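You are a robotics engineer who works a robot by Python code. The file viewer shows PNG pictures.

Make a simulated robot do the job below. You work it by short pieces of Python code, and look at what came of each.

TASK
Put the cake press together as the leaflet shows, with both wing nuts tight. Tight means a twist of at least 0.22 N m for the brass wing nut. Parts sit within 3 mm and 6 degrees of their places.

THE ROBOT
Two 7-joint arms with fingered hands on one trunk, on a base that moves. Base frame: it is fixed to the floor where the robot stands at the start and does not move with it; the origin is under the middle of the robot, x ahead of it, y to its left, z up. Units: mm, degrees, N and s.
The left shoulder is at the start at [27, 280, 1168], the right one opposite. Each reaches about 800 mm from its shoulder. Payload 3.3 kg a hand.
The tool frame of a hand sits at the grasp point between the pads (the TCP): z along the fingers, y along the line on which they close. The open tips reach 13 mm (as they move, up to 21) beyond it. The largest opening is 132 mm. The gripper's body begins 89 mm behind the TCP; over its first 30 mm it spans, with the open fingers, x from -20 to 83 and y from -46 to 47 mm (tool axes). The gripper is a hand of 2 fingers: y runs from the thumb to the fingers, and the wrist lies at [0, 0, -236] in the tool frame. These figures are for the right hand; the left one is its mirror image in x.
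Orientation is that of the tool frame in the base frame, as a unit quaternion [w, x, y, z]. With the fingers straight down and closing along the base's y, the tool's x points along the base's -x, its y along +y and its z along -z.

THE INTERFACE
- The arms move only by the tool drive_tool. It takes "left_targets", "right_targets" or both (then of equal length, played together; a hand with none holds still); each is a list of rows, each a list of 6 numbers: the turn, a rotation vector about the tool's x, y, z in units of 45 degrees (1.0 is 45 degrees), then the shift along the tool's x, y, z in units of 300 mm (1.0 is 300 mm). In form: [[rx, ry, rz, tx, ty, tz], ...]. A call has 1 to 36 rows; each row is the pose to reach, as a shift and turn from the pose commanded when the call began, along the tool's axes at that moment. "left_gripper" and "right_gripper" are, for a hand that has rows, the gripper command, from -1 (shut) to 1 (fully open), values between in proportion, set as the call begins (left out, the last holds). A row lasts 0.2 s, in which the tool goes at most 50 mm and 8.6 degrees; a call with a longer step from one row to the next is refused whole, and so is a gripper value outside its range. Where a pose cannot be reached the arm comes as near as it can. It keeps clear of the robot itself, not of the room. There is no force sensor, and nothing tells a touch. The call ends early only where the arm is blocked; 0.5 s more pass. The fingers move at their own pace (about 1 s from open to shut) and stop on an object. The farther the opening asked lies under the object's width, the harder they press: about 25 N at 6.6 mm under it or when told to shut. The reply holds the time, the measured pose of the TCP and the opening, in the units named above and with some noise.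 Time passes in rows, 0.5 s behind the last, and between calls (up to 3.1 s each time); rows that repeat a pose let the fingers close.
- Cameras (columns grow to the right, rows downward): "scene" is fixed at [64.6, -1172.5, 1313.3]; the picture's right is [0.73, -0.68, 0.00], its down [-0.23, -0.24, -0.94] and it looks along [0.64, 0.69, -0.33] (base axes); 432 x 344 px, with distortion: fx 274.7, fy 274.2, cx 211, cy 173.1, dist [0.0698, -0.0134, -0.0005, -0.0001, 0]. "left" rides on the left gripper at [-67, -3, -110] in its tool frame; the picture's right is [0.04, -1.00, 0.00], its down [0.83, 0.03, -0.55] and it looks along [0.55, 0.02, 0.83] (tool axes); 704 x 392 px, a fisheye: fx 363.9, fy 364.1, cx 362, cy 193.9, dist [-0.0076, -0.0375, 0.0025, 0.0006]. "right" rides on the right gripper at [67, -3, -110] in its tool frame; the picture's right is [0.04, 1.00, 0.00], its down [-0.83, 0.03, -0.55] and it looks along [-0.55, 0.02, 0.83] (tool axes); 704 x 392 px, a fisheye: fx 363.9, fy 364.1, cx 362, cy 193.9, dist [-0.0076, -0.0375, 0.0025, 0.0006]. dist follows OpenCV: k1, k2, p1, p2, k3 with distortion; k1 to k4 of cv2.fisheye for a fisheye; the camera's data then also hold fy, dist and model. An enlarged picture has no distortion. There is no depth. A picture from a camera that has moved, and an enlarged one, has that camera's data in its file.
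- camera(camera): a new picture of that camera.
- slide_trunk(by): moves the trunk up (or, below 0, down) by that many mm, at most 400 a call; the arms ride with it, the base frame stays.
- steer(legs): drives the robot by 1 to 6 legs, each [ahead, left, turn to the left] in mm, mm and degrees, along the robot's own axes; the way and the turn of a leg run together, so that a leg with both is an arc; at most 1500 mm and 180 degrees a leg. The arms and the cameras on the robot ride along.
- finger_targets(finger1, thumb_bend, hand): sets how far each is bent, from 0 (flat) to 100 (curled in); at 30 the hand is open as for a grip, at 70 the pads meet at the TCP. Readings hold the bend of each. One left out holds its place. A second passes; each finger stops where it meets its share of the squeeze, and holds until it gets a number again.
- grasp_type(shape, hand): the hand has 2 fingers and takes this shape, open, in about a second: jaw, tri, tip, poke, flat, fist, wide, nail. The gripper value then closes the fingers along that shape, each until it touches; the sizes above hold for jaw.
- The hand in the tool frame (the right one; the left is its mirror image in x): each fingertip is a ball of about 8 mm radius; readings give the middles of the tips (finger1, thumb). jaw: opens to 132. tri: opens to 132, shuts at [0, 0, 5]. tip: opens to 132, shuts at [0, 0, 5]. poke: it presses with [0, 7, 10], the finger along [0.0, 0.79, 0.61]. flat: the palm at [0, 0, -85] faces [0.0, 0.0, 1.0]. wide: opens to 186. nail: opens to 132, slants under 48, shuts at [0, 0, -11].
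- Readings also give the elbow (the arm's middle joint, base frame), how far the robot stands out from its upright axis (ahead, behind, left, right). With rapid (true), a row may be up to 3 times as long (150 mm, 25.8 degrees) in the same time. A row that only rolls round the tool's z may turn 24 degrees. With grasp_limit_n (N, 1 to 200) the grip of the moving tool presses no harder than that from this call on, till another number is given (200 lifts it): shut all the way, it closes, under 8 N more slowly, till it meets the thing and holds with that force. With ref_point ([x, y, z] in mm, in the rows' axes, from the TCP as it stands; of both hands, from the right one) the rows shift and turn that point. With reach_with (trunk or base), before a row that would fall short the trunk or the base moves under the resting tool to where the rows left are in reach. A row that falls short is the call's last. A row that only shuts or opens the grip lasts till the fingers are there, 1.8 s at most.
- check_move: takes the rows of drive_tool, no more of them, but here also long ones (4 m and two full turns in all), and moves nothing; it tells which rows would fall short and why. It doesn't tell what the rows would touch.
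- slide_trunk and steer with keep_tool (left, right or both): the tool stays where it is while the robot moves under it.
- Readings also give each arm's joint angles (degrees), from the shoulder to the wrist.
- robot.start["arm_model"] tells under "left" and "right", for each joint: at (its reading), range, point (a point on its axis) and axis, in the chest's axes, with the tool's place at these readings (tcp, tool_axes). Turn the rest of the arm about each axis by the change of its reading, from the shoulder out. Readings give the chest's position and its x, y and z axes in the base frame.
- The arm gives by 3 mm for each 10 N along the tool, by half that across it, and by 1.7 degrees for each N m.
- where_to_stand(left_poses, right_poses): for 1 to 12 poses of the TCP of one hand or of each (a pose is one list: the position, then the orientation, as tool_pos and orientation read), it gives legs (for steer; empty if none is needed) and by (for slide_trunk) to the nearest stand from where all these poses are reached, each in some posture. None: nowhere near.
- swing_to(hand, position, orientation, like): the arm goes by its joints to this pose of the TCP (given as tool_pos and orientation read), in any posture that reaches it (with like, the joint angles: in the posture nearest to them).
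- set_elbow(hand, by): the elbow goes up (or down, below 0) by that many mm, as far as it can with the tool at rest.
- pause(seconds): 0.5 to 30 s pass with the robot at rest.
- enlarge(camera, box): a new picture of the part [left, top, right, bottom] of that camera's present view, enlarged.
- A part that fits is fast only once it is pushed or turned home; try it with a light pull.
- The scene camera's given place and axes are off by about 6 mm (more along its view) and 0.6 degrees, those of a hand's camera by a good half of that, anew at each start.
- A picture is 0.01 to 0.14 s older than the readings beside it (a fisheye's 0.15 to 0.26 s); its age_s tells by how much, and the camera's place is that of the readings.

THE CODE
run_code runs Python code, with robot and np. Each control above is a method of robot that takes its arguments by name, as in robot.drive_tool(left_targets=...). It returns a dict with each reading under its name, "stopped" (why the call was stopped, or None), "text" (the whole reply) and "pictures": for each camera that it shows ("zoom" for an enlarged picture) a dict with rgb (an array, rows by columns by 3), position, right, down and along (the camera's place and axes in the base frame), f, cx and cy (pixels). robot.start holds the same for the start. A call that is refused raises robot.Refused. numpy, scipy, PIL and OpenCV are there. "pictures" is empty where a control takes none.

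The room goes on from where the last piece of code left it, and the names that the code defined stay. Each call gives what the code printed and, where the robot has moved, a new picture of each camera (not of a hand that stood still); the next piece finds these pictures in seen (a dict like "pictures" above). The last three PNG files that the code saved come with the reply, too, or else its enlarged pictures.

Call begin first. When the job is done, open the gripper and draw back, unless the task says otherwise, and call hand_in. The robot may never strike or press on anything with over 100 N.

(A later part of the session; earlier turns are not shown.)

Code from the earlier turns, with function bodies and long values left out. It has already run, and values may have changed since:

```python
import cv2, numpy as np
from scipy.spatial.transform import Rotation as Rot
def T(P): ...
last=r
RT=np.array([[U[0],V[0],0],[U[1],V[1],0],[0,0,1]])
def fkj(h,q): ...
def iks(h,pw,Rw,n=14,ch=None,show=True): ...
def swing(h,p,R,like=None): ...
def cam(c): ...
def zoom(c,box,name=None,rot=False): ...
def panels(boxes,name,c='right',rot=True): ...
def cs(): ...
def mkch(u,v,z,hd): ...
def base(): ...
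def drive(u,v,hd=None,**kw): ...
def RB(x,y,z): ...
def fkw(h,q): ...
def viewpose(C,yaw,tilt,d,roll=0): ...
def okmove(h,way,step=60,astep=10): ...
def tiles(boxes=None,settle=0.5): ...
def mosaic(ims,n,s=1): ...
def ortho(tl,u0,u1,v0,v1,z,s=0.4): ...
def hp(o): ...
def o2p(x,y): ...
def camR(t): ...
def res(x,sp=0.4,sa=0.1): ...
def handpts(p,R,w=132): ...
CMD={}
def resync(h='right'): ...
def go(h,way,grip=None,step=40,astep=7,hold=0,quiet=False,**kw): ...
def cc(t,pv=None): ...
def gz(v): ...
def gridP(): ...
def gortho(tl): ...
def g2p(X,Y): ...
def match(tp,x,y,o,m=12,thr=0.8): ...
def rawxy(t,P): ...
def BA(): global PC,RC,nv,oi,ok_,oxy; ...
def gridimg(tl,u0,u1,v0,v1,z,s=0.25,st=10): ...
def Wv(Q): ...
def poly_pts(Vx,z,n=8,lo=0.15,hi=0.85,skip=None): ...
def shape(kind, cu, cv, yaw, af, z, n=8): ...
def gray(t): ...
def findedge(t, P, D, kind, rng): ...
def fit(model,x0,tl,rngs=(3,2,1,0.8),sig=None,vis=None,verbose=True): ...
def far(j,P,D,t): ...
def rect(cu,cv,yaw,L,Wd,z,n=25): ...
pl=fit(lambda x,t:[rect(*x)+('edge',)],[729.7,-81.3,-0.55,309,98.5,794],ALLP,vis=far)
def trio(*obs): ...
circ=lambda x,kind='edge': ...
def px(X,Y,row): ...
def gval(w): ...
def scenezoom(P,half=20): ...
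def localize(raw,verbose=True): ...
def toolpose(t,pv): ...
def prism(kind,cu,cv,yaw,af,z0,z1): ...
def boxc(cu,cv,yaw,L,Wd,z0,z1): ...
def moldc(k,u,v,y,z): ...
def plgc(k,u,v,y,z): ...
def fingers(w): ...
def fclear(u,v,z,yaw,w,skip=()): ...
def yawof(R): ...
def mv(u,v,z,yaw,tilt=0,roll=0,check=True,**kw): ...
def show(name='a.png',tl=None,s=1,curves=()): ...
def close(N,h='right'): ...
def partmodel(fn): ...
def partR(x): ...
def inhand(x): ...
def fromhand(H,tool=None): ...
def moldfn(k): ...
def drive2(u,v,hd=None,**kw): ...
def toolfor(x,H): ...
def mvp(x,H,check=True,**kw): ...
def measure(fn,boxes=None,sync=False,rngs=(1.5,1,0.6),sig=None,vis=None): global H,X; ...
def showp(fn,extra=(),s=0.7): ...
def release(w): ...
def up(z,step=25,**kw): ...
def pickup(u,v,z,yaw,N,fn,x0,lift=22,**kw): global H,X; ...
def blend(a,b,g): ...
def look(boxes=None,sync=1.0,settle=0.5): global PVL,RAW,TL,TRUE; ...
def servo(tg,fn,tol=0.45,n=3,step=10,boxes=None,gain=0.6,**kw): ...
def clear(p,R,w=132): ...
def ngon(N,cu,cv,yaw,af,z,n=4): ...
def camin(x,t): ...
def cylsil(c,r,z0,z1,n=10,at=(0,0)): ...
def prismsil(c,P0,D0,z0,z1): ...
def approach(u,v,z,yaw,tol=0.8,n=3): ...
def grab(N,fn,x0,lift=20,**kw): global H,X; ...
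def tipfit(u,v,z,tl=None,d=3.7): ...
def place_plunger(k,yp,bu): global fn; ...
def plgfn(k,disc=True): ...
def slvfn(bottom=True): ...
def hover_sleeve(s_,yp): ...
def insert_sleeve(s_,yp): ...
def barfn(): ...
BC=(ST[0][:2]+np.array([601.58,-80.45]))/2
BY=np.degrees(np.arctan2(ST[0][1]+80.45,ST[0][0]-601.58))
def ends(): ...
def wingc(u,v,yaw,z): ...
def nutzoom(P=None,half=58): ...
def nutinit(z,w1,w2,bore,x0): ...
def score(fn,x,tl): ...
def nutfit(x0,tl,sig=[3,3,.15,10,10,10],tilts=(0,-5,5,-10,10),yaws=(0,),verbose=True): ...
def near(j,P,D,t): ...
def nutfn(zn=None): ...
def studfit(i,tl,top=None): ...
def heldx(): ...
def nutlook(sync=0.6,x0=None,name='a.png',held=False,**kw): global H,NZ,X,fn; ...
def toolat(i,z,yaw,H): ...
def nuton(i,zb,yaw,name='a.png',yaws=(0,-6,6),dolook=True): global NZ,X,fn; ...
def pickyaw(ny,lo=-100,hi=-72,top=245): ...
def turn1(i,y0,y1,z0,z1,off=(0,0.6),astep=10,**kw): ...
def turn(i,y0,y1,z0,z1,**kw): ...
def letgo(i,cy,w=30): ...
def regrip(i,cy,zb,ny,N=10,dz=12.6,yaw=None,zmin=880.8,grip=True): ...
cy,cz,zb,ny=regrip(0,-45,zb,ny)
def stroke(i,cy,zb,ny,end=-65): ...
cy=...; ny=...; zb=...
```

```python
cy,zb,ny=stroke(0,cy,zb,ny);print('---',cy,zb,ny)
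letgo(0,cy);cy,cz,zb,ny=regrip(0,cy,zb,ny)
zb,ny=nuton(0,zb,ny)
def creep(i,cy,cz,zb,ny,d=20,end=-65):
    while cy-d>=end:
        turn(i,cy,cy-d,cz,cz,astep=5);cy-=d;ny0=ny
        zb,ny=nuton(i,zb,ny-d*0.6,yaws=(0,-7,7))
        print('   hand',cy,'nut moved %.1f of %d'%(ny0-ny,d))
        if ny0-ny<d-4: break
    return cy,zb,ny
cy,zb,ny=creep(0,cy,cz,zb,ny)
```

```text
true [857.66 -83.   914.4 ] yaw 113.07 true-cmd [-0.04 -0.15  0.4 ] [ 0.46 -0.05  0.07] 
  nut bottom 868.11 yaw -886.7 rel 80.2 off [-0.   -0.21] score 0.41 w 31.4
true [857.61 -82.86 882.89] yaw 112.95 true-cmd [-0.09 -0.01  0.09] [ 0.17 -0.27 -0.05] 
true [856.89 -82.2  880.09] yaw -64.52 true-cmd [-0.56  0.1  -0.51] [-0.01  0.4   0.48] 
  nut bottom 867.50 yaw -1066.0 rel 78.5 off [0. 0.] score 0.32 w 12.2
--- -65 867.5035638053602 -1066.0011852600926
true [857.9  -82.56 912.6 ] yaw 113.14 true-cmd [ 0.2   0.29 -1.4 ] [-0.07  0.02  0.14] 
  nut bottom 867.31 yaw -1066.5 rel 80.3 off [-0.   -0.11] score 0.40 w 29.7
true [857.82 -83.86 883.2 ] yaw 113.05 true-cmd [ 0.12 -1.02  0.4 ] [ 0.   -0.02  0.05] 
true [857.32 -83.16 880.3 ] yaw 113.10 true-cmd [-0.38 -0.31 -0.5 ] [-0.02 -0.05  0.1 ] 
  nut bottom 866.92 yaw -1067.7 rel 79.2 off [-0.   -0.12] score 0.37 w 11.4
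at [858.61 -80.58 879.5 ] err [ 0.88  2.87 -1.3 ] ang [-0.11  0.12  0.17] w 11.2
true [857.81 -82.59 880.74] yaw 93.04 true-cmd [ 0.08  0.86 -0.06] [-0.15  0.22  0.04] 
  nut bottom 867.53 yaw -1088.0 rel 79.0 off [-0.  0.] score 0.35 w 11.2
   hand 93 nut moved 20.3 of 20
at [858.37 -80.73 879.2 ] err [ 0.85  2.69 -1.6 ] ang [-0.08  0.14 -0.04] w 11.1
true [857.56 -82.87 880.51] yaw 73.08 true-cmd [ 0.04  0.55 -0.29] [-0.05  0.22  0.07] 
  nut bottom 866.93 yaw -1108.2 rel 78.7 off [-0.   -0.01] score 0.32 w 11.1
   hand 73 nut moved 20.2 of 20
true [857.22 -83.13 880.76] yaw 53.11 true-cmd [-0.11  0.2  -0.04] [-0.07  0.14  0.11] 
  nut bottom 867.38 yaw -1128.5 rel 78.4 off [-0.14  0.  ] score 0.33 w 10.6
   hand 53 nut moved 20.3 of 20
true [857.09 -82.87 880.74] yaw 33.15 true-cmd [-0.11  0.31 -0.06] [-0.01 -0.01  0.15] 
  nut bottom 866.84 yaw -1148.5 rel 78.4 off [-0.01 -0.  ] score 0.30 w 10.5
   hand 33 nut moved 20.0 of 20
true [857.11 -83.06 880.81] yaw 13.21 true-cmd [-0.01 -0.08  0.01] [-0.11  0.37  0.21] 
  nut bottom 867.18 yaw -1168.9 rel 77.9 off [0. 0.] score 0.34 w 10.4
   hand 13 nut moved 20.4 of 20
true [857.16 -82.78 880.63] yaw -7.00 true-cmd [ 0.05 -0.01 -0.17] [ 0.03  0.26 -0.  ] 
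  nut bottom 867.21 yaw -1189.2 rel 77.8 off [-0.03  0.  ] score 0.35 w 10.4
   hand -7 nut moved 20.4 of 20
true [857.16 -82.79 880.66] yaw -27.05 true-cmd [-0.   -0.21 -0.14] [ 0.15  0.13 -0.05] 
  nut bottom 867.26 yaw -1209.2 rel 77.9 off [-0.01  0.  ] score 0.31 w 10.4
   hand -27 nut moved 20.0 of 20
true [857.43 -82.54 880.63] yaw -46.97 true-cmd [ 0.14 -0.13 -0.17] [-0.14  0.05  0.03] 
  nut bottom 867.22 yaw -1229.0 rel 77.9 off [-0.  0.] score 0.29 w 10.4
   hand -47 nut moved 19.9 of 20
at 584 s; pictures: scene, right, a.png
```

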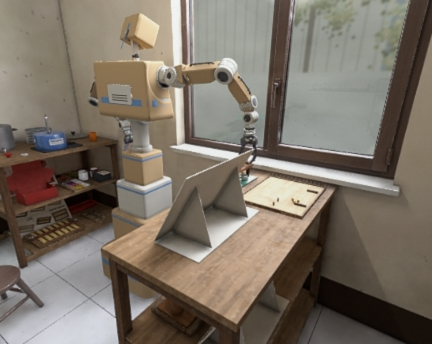

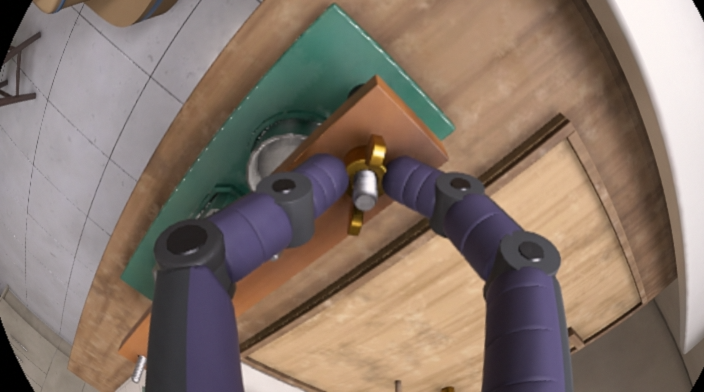

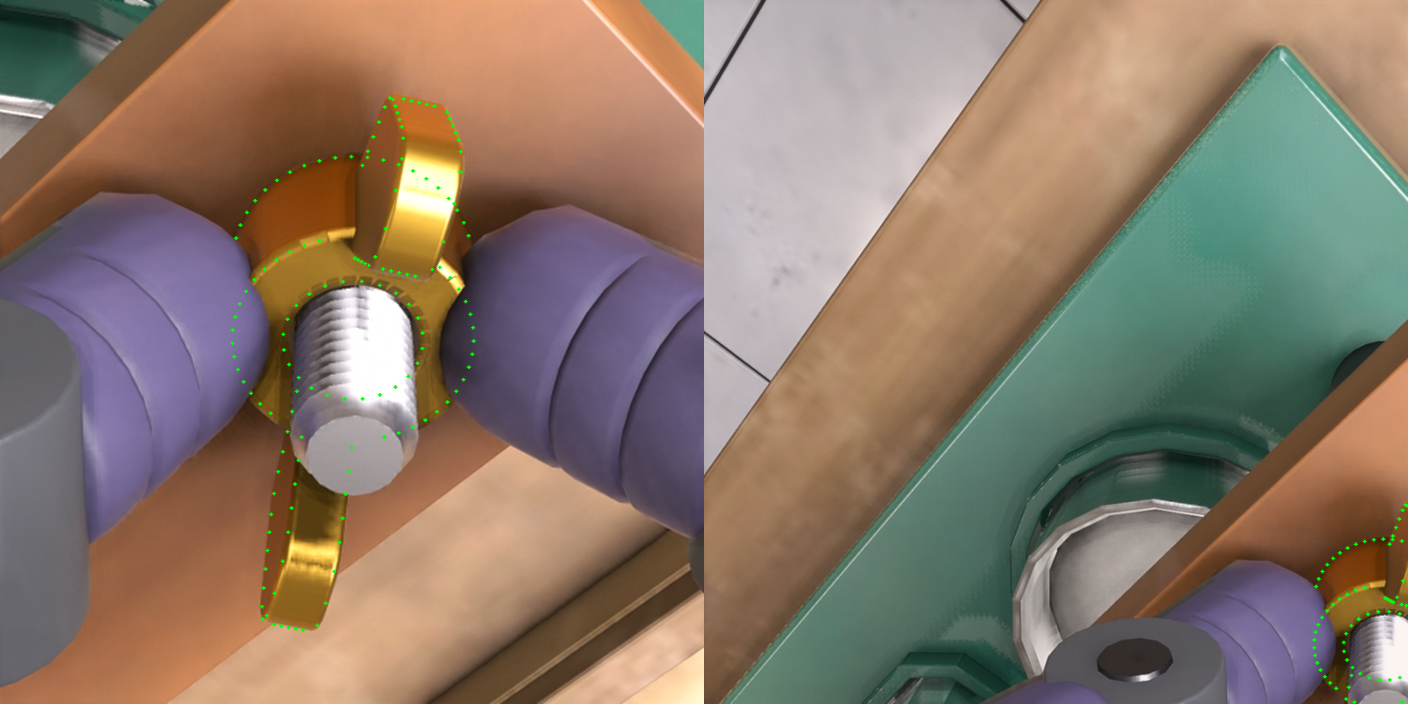

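```python
letgo(0,cy);cy,cz,zb,ny=regrip(0,cy,zb,ny,zmin=880.4)
zb,ny=nuton(0,zb,ny)
cy,zb,ny=creep(0,cy,cz,zb,ny)
```

```text
true [857.61 -82.68 914.31] yaw 129.96 true-cmd [-0.09  0.17  0.31] [ 0.02 -0.03 -0.04] 
  nut bottom 866.28 yaw -1229.2 rel 80.9 off [ 0.   -0.15] score 0.45 w 30.7
true [857.33 -82.42 881.86] yaw 129.85 true-cmd [-0.37  0.43 -0.54] [-0.04  0.04 -0.15] 
true [857.89 -82.83 880.32] yaw 130.42 true-cmd [ 0.19  0.01 -0.08] [-0.03  0.09  0.42] 
  nut bottom 866.59 yaw -1230.2 rel 79.3 off [ 0.01 -0.01] score 0.36 w 12.7
true [857.93 -83.66 880.38] yaw 110.42 true-cmd [ 0.03 -0.25 -0.02] [-0.08  0.1   0.42] 
  nut bottom 866.50 yaw -1249.6 rel 79.9 off [ 0.   -0.01] score 0.35 w 12.8
   hand 110 nut moved 19.4 of 20
true [857.62 -83.88 880.48] yaw 90.17 true-cmd [-0.08 -0.43  0.08] [0.03 0.17 0.17] 
  nut bottom 867.16 yaw -1268.5 rel 81.4 off [-0.   -0.23] score 0.31 w 12.8
   hand 90 nut moved 18.8 of 20
true [857.34 -84.24 880.62] yaw 70.24 true-cmd [-0.15 -0.83  0.22] [-0.2   0.04  0.24] 
  nut bottom 866.39 yaw -1274.5 rel -84.7 off [-0. -0.] score 0.28 w 12.8
   hand 70 nut moved 6.0 of 20
at 599 s; pictures: scene, right, a.png
```

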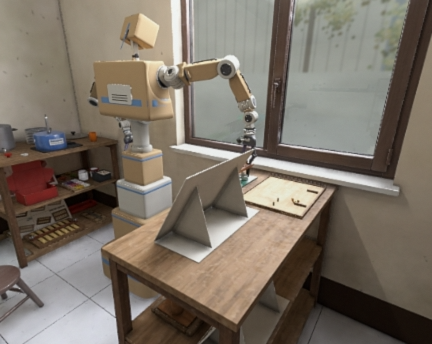

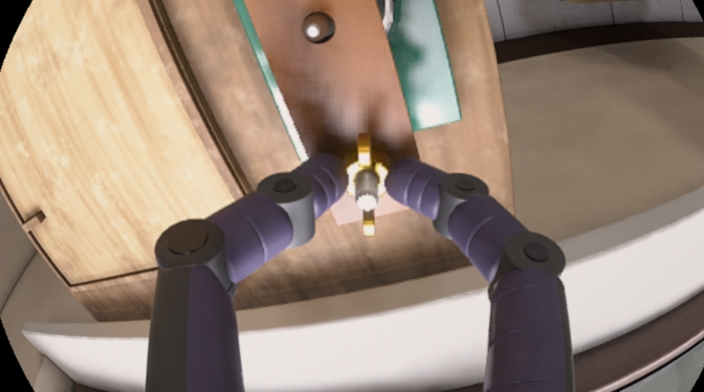

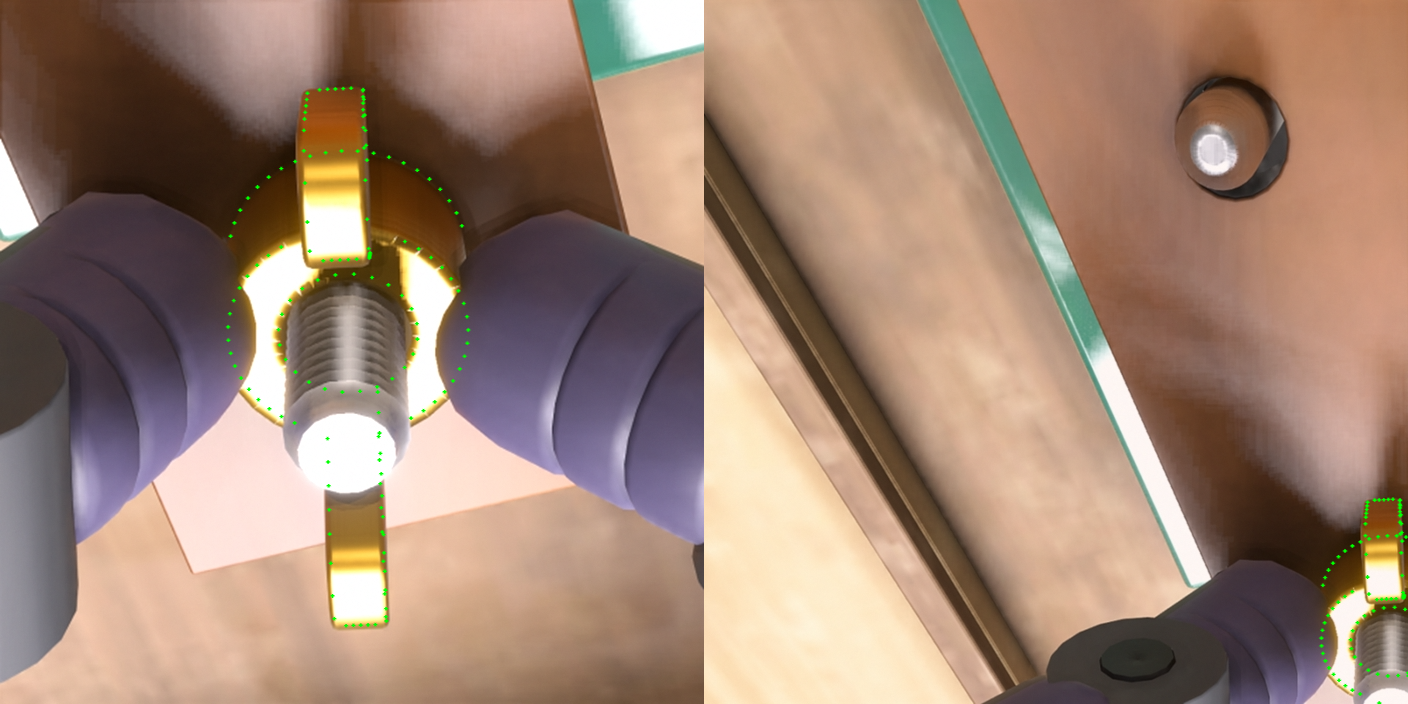

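```python
def platefit(tl=None):
    return fit(lambda x,t:[rect(x[0],x[1],x[2],pl[3],pl[4],pl[5])+('edge',)],pl[:3],tl or TL,vis=far,rngs=(2,1,.6),sig=[.5,2,1])
def twist(i,cy,cz,zb,ny,N,d,n=1):
    go('right',CMD['right'],grip=-1,grasp_limit_n=N,hold=2,quiet=True)
    for k in range(n):
        turn(i,cy,cy-d,cz,cz,astep=2.5);cy-=d;ny0=ny
        zb,ny=nuton(i,866.6,ny-d*0.5,yaws=(0,-4,4))
        print('   N',N,'hand',cy,'nut moved %.1f of %d'%(ny0-ny,d))
    return cy,zb,ny
cy,zb,ny=twist(0,cy,cz,zb,ny,10,6)
cy,zb,ny=twist(0,cy,cz,zb,ny,17,7,3);platefit()
```

```text
true [857.2  -84.26 880.66] yaw 64.36 true-cmd [-0.24 -0.87  0.26] [-0.13  0.23  0.36] 
  nut bottom 866.90 yaw -1273.8 rel -78.1 off [-0.   -0.15] score 0.30 w 12.8
   N 10 hand 64 nut moved -0.7 of 6
true [856.87 -84.01 880.62] yaw 57.49 true-cmd [-0.5  -0.66  0.22] [-0.24  0.07  0.49] 
  nut bottom 867.12 yaw -1273.9 rel -71.4 off [-0. -0.] score 0.32 w 12.7
   N 17 hand 57 nut moved 0.1 of 7
true [856.75 -83.62 880.47] yaw 50.14 true-cmd [-0.56 -0.31  0.07] [-0.12  0.44  0.13] 
  nut bottom 867.22 yaw -1279.3 rel -69.4 off [0.   0.11] score 0.36 w 12.6
   N 17 hand 50 nut moved 5.3 of 7
true [856.72 -83.3  880.52] yaw 43.38 true-cmd [-0.54 -0.04  0.12] [-0.29  0.16  0.39] 
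  nut bottom 866.91 yaw -1284.5 rel -67.8 off [-0. -0.] score 0.39 w 12.3
   N 17 hand 43 nut moved 5.2 of 7
[730.77 -82.82   0.02] n 23 med 0.12 inl 0.65
at 607 s; pictures: scene, right, a.png
```

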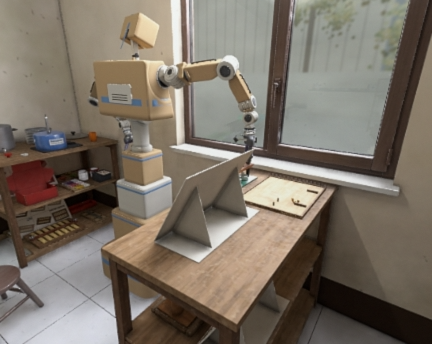

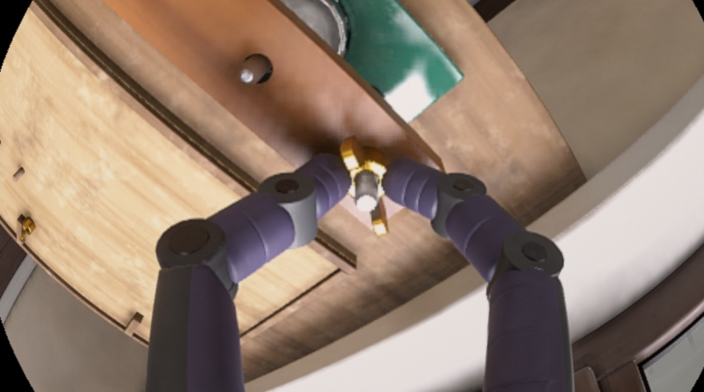

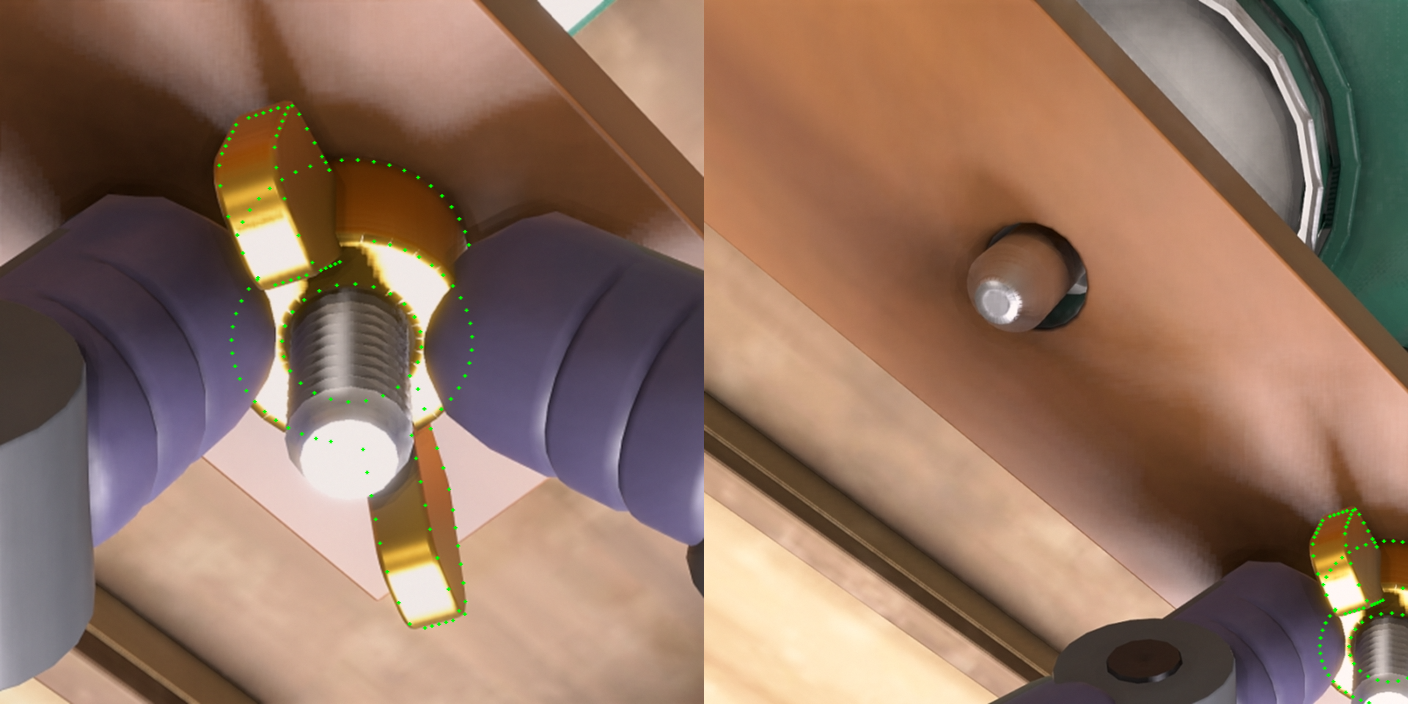

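```python
def twist(i,cy,cz,zb,ny,N,d,n=1):
    if N: go('right',CMD['right'],grip=-1,grasp_limit_n=N,hold=3,quiet=True)
    for k in range(n):
        turn(i,cy,cy-d,cz,cz,astep=2.5);cy-=d;ny0=ny
        zb,ny=nuton(i,866.6,ny-d*0.5,yaws=(0,-4,4))
        print('   N',N,'hand',cy,'nut moved %.1f of %d'%(ny0-ny,d))
        if ny0-ny<1: break
    return cy,zb,ny
cy,zb,ny=twist(0,cy,cz,zb,ny,0,6,3);studfit(0,[NZ]);print(last['right_fingertips'],last['right_bend'])
```

```text
true [856.94 -83.35 880.48] yaw 37.41 true-cmd [-0.29 -0.14  0.08] [-0.03  0.4   0.41] 
  nut bottom 866.17 yaw -1289.1 rel -66.5 off [0. 0.] score 0.32 w 12.3
   N 0 hand 37 nut moved 4.7 of 6
true [856.85 -83.48 880.59] yaw 31.50 true-cmd [-0.33 -0.32  0.19] [-0.14  0.39  0.5 ] 
  nut bottom 866.97 yaw -1293.7 rel -65.2 off [-0.    0.28] score 0.36 w 12.3
   N 0 hand 31 nut moved 4.6 of 6
true [856.72 -83.32 880.46] yaw 25.51 true-cmd [-0.43 -0.22  0.06] [-0.35  0.26  0.51] 
  nut bottom 866.51 yaw -1298.2 rel -63.7 off [0.18 0.01] score 0.34 w 12.3
   N 0 hand 25 nut moved 4.4 of 6
[857.74 -82.76] n 59 med 0.02 inl 0.95
[[-0.1, 14.2, 5.3], [-0.6, -12.2, 4.1]] [67.0, 67.0]
at 611 s; pictures: scene, right, a.png
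```

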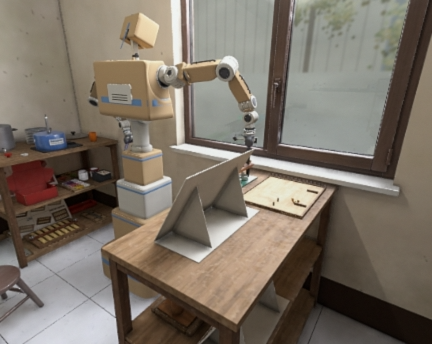

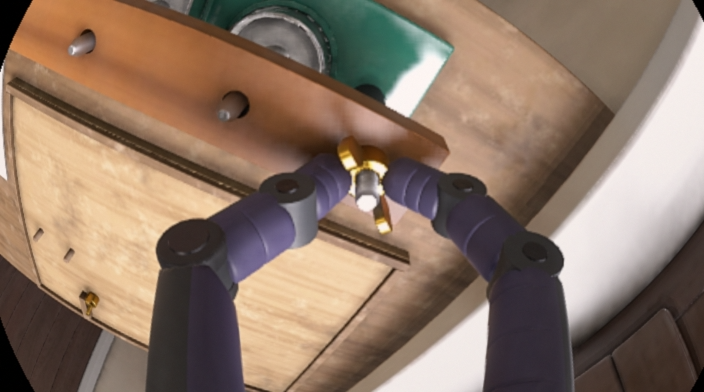

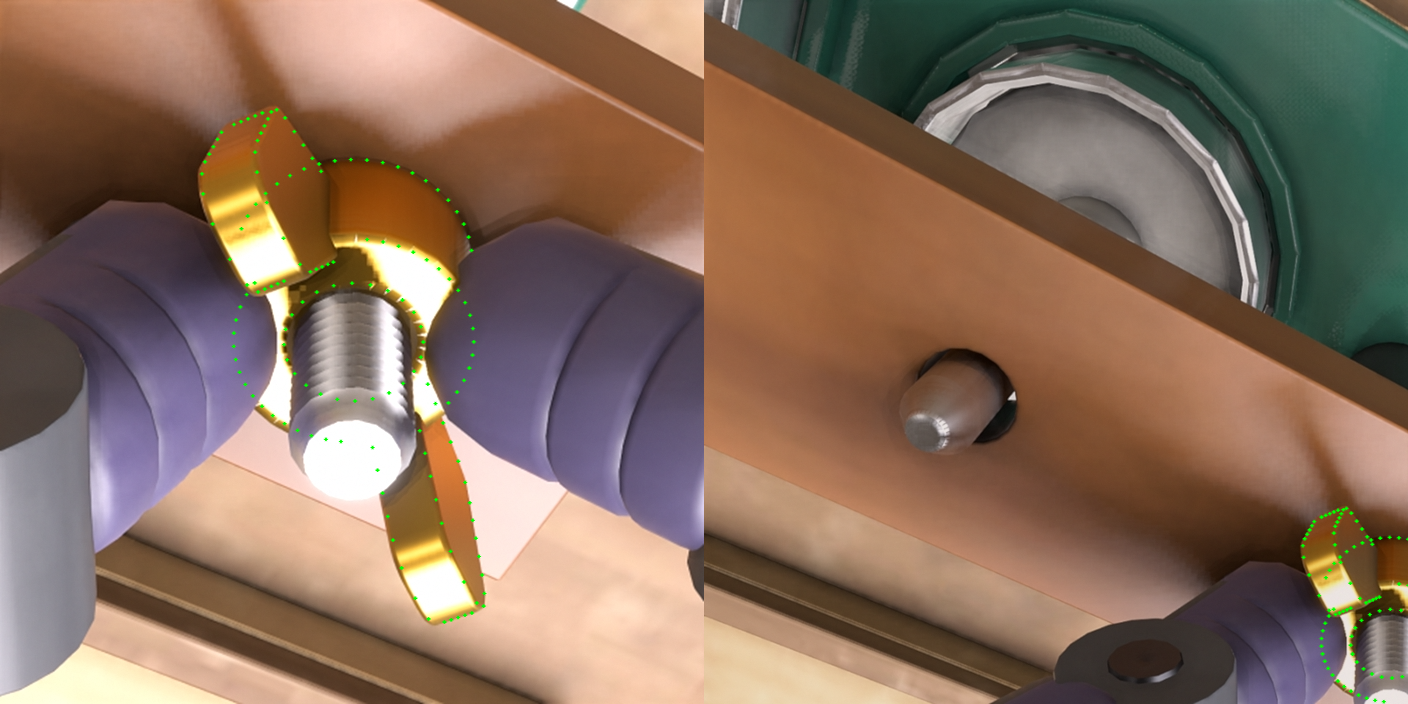

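```python
def stemcheck():
    return fit(lambda x,t:[rect(x[0],x[1],x[2],303.4,39.55,866.7)+('edge',)],[BC[0],BC[1],BY],TL,rngs=(2.5,1.5,.6),sig=[.05,2,1])
stemcheck()
cy,zb,ny=twist(0,cy,cz,zb,ny,25,6,4);stemcheck();print(last['right_fingertips'],last['right_bend'])
```

```text
[730.35 -80.9   -0.86] n 37 med 0.09 inl 0.81
true [856.39 -83.03 880.06] yaw 19.55 true-cmd [-0.75  0.01 -0.34] [-0.11  0.4   0.55] 
  nut bottom 866.29 yaw -1303.6 rel -63.2 off [0.08 0.  ] score 0.37 w 12.7
   N 25 hand 19 nut moved 5.5 of 6
true [856.45 -83.16 880.49] yaw 13.69 true-cmd [-0.67 -0.18  0.09] [-0.2   0.3   0.69] 
  nut bottom 867.12 yaw -1309.0 rel -62.6 off [-0.    0.35] score 0.41 w 12.7
   N 25 hand 13 nut moved 5.3 of 6
true [856.94 -83.01 880.8 ] yaw 7.32 true-cmd [-0.16 -0.09  0.4 ] [-0.04  0.01  0.32] 
  nut bottom 867.27 yaw -1314.2 rel -61.5 off [0.07 0.5 ] score 0.39 w 12.7
   N 25 hand 7 nut moved 5.2 of 6
true [856.9  -82.96 880.48] yaw 1.52 true-cmd [-0.2  -0.1   0.08] [-0.15  0.11  0.52] 
  nut bottom 866.42 yaw -1319.1 rel -60.6 off [0.04 0.  ] score 0.33 w 12.7
   N 25 hand 1 nut moved 4.9 of 6
[730.1  -81.37  -0.59] n 35 med 0.08 inl 0.83
[[-0.1, 12.6, 3.8], [-0.6, -12.2, 4.1]] [67.0, 67.0]
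at 618 s; pictures: scene, right, a.png
```

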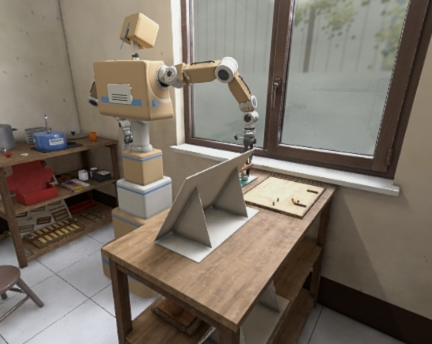

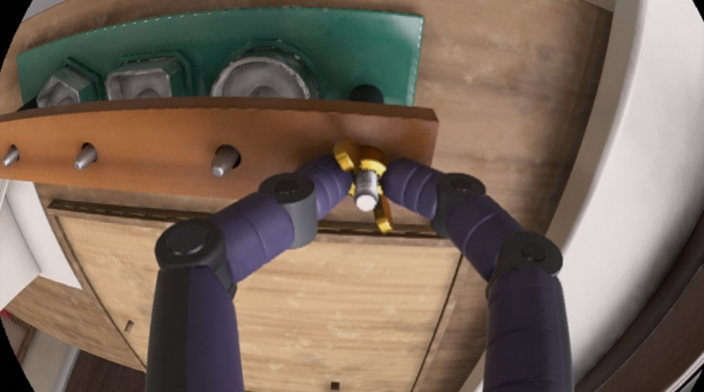

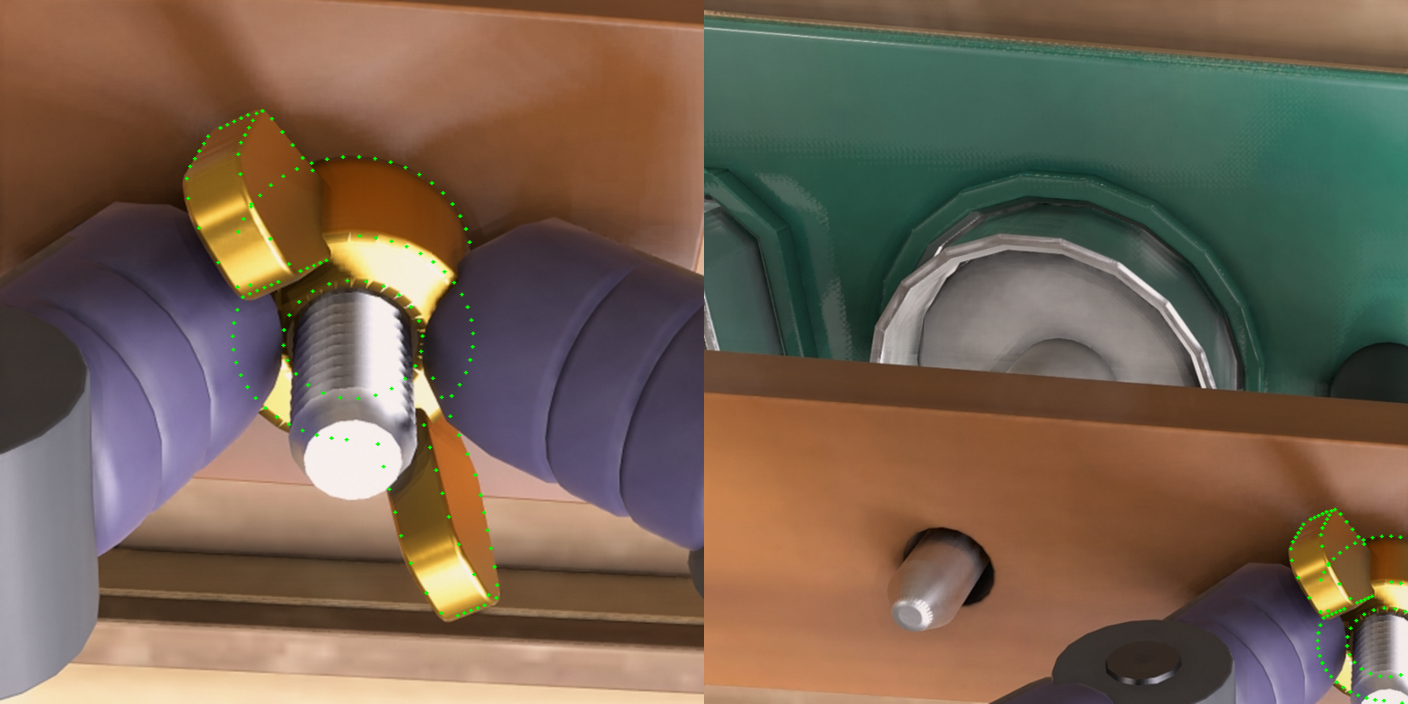

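```python
def lag(): return (RT.T@np.degrees(Rot.from_matrix(TRUE[1]@CMD['right'][1].T).as_rotvec()))[2]
def twist(i,cy,cz,zb,ny,N,d,n=1,maxlag=1.2):
    if N: go('right',CMD['right'],grip=-1,grasp_limit_n=N,hold=3,quiet=True)
    for k in range(n):
        turn(i,cy,cy-d,cz,cz,astep=2.5);cy-=d;ny0=ny
        zb,ny=nuton(i,866.6,ny-d*0.5,yaws=(0,-4,4))
        print('   N',N,'hand',cy,'nut moved %.1f of %d'%(ny0-ny,d),'lag %.2f'%lag(),last['right_joint angles'][6])
        if ny0-ny<1 or lag()>maxlag: break
    return cy,zb,ny
cy,zb,ny=twist(0,cy,cz,zb,ny,0,7,6);stemcheck()
```

```text
true [856.75 -82.74 880.37] yaw -5.39 true-cmd [-0.35  0.04 -0.03] [-0.05  0.22  0.61] 
  nut bottom 866.53 yaw -1324.5 rel -59.2 off [0. 0.] score 0.31 w 12.7
   N 0 hand -6 nut moved 5.5 of 7 lag 0.61 97.0
true [856.93 -82.8  880.64] yaw -12.35 true-cmd [-0.19 -0.09  0.24] [-0.    0.32  0.65] 
  nut bottom 866.69 yaw -1331.2 rel -58.8 off [0.08 0.  ] score 0.30 w 12.7
   N 0 hand -13 nut moved 6.6 of 7 lag 0.65 103.3
true [857.12 -83.   881.04] yaw -19.37 true-cmd [-0.02 -0.36  0.64] [-0.03  0.43  0.64] 
  nut bottom 866.80 yaw -1336.2 rel -56.9 off [0.08 0.  ] score 0.29 w 12.7
   N 0 hand -20 nut moved 5.0 of 7 lag 0.64 109.6
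true [857.66 -82.95 882.66] yaw -26.33 true-cmd [ 0.5  -0.38  2.26] [0.02 0.2  0.67] 
  nut bottom 867.02 yaw -1343.4 rel -57.1 off [0.06 0.  ] score 0.32 w 12.2
   N 0 hand -27 nut moved 7.2 of 7 lag 0.67 116.7
at [859.25 -82.86 884.2 ] err [ 2.05 -0.35  3.8 ] ang [-0.06 -0.15  0.9 ] w 11.2
true [858.85 -83.38 885.97] yaw -33.20 true-cmd [ 1.65 -0.86  5.57] [-0.05 -0.17  0.8 ] 
  nut bottom 866.75 yaw -1343.8 rel -50.6 off [0.   0.08] score 0.31 w 11.2
   N 0 hand -34 nut moved 0.4 of 7 lag 0.80 123.3
[730.57 -81.09  -0.77] n 40 med 0.01 inl 1.00
at 625 s; pictures: scene, right, a.png
```

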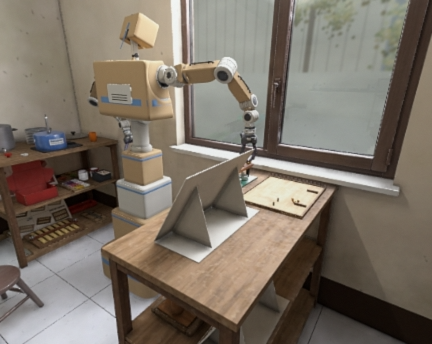

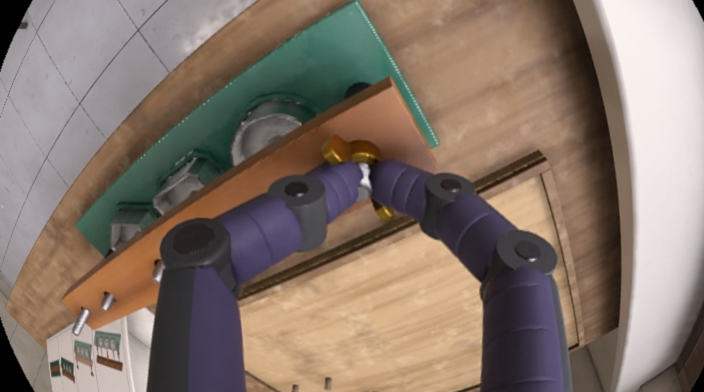

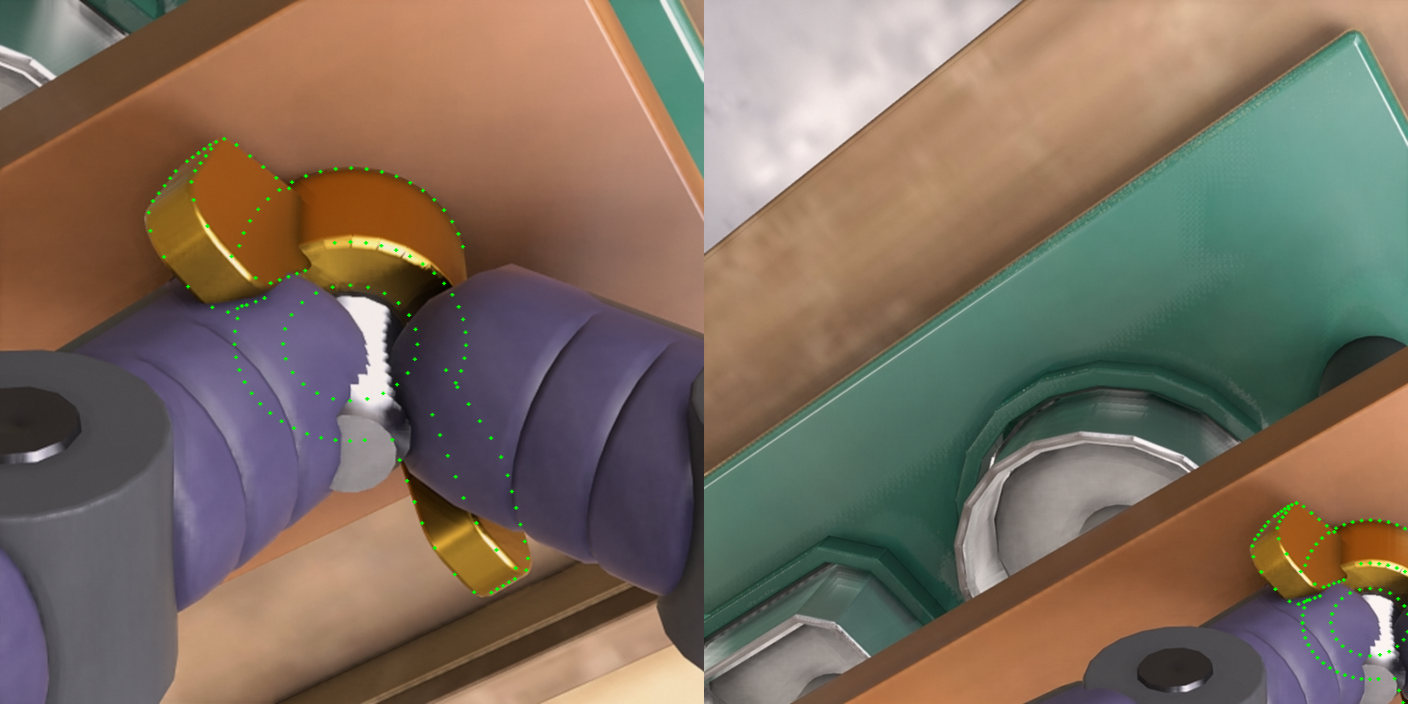

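```python
go('right',toolat(0,886,cy,(np.array([0,.6,0]),)),step=3,quiet=True)
letgo(0,cy,w=26)
go('right',CMD['right'],grip=gval(17),hold=2,quiet=True);print(last['right_width'])
def cage(i,cy,ny,rel=62,z=884.8):
    y=ny%180+rel
    if y<90: y+=180
    if y>245: y-=180
    cy,cz,zb,ny=regrip(i,cy,866.7,ny,yaw=y,grip=False,dz=z-866.7);return cy,cz,ny
def cagetwist(i,cy,cz,ny,d,n,log,maxlag=9):
    for k in range(n):
        turn(i,cy,cy-d,cz,cz,off=(0,0),astep=2.5);cy-=d;ny0=ny
        look(sync=False);rel=(ny-cy+90)%180-90
        zb,ny=nuton(i,866.7,ny-max(0,min(d,rel+33))*0.7,yaws=(0,-3,3),dolook=False)
        log.append((cy,ny,lag(),last['right_width']));print('   hand %.0f nut moved %.1f lag %.2f'%(cy,ny0-ny,lag()))
        if lag()>maxlag: break
    return cy,ny
cy,cz,ny=cage(0,cy,ny);L0=[]
cy,ny=cagetwist(0,cy,cz,ny,4,6,L0)
```

```text
16.9
true [857.14 -82.59 914.47] yaw 158.19 true-cmd [-0.56  0.25  0.47] [-0.22  0.27 -0.01] 
  nut bottom 866.57 yaw -1342.8 rel -61.0 off [-0.   -0.12] score 0.33 w 17.2
true [857.65 -83.71 886.07] yaw 158.15 true-cmd [-0.05 -0.87 -0.73] [ 0.08  0.02 -0.05] 
true [858.41 -82.5  885.63] yaw 154.56 true-cmd [0.71 0.35 0.83] [-0.26 -0.17  0.36] 
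  nut bottom 866.55 yaw -1342.8 rel -57.4 off [-0.13 -0.  ] score 0.36 w 17.2
   hand 154 nut moved 0.1 lag 0.36
true [857.66 -82.38 884.81] yaw 150.54 true-cmd [-0.04  0.47  0.01] [-0.19 -0.03  0.34] 
  nut bottom 866.36 yaw -1342.7 rel -53.2 off [-0.01 -0.  ] score 0.34 w 17.2
   hand 150 nut moved -0.2 lag 0.34
true [858.37 -82.2  885.41] yaw 146.52 true-cmd [0.67 0.65 0.61] [-0.14  0.06  0.32] 
  nut bottom 866.55 yaw -1342.9 rel -49.4 off [-0.11 -0.  ] score 0.37 w 17.2
   hand 146 nut moved 0.2 lag 0.32
true [858.11 -82.15 884.83] yaw 142.47 true-cmd [0.41 0.7  0.03] [-0.02 -0.02  0.27] 
  nut bottom 866.92 yaw -1343.0 rel -45.5 off [-0.14 -0.37] score 0.40 w 17.2
   hand 142 nut moved 0.2 lag 0.27
true [858.22 -82.79 885.65] yaw 138.37 true-cmd [0.52 0.05 0.85] [0.07 0.04 0.17] 
  nut bottom 866.45 yaw -1343.1 rel -41.5 off [-0.   -0.15] score 0.35 w 17.2
   hand 138 nut moved 0.1 lag 0.17
true [858.05 -82.03 885.58] yaw 134.29 true-cmd [0.35 0.82 0.78] [-0.19  0.07  0.09] 
  nut bottom 866.97 yaw -1343.2 rel -37.5 off [-0.   -0.12] score 0.36 w 17.2
   hand 134 nut moved 0.1 lag 0.09
at 642 s; pictures: scene, right, a.png
```

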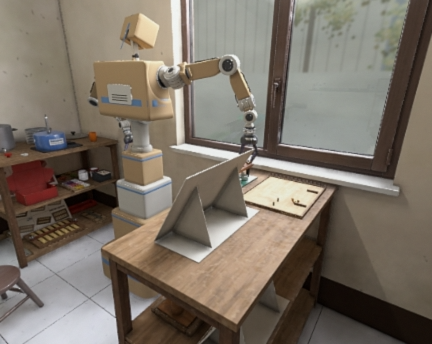

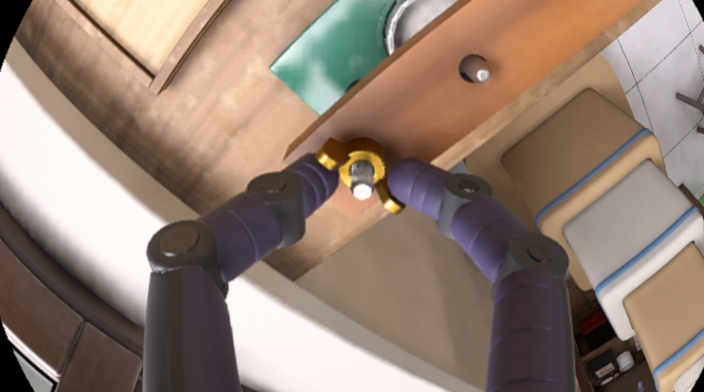

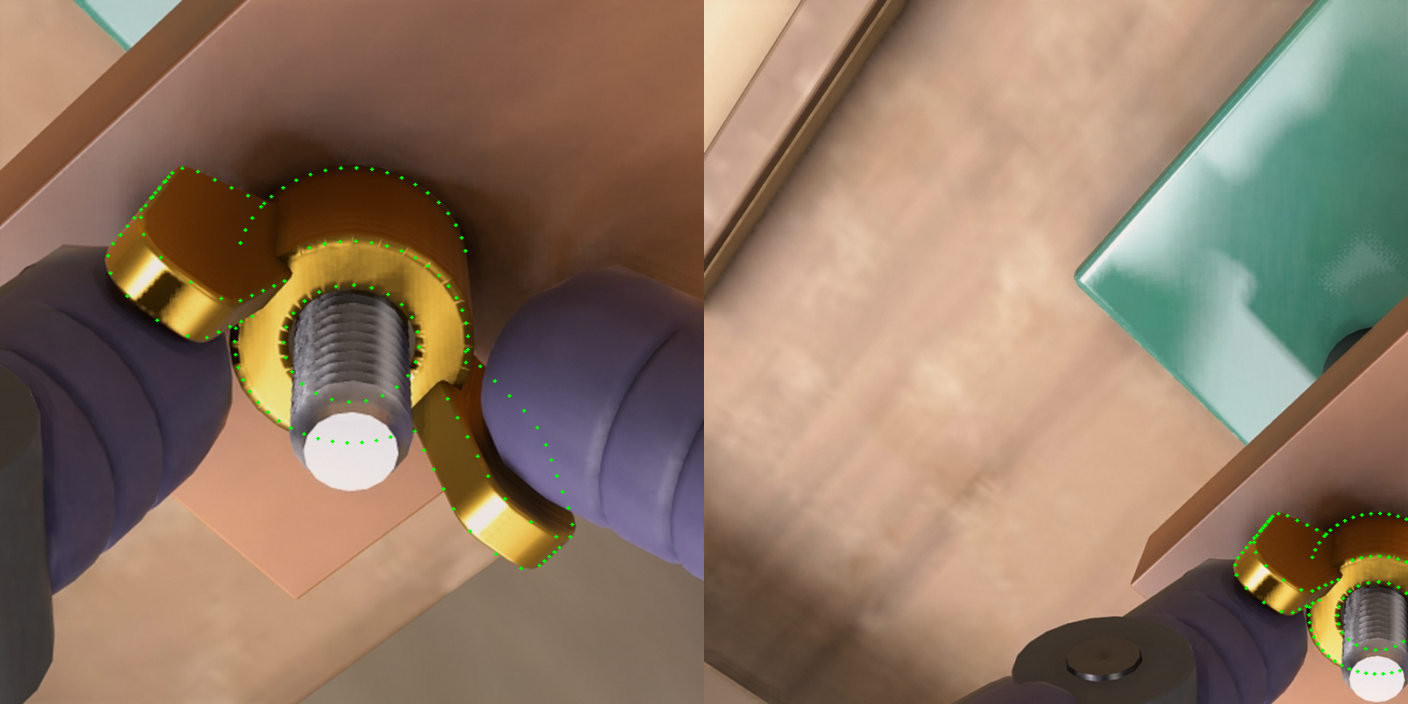

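```python
cy,ny=cagetwist(0,cy,cz,ny,3,8,L0,maxlag=1.15);stemcheck()
```

```text
true [858.03 -82.53 885.14] yaw 131.40 true-cmd [0.33 0.32 0.34] [-0.05  0.28  0.2 ] 
  nut bottom 867.09 yaw -1343.0 rel -34.4 off [-0.   -0.21] score 0.36 w 17.3
   hand 131 nut moved -0.2 lag 0.20
true [858.13 -82.94 885.67] yaw 128.53 true-cmd [ 0.43 -0.09  0.87] [-0.04 -0.04  0.33] 
  nut bottom 866.80 yaw -1343.0 rel -31.6 off [-0.   -0.12] score 0.34 w 16.1
   hand 128 nut moved 0.0 lag 0.33
true [857.99 -82.72 885.13] yaw 125.61 true-cmd [0.29 0.12 0.33] [0.03 0.11 0.41] 
  nut bottom 866.54 yaw -1342.7 rel -28.3 off [-0.  -0.2] score 0.30 w 17.3
   hand 125 nut moved -0.3 lag 0.41
true [858.14 -82.69 885.28] yaw 122.97 true-cmd [0.44 0.16 0.48] [-0.33  0.08  0.77] 
  nut bottom 866.76 yaw -1343.2 rel -26.1 off [-0.   -0.14] score 0.33 w 17.8
   hand 122 nut moved 0.5 lag 0.77
true [858.   -82.44 885.27] yaw 119.99 true-cmd [0.29 0.41 0.47] [-0.    0.03  0.79] 
  nut bottom 867.48 yaw -1345.9 rel -25.9 off [-0.33 -0.27] score 0.37 w 17.0
   hand 119 nut moved 2.7 lag 0.79
true [857.95 -82.62 885.21] yaw 116.90 true-cmd [0.25 0.22 0.41] [-0.12  0.06  0.7 ] 
  nut bottom 866.64 yaw -1348.8 rel -25.7 off [-0.   -0.12] score 0.34 w 17.7
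   hand 116 nut moved 2.9 lag 0.70
true [858.01 -82.83 885.34] yaw 113.80 true-cmd [0.31 0.02 0.54] [-0.    0.21  0.6 ] 
  nut bottom 866.88 yaw -1351.4 rel -25.2 off [-0.   -0.33] score 0.32 w 17.2
   hand 113 nut moved 2.6 lag 0.60
true [858.04 -83.13 885.5 ] yaw 110.97 true-cmd [ 0.34 -0.28  0.7 ] [-0.14 -0.14  0.77] 
  nut bottom 866.88 yaw -1354.8 rel -25.8 off [-0.   -0.16] score 0.33 w 16.5
   hand 110 nut moved 3.4 lag 0.77
[730.25 -81.19  -0.88] n 36 med 0.01 inl 0.89
at 653 s; pictures: scene, right, a.png
```

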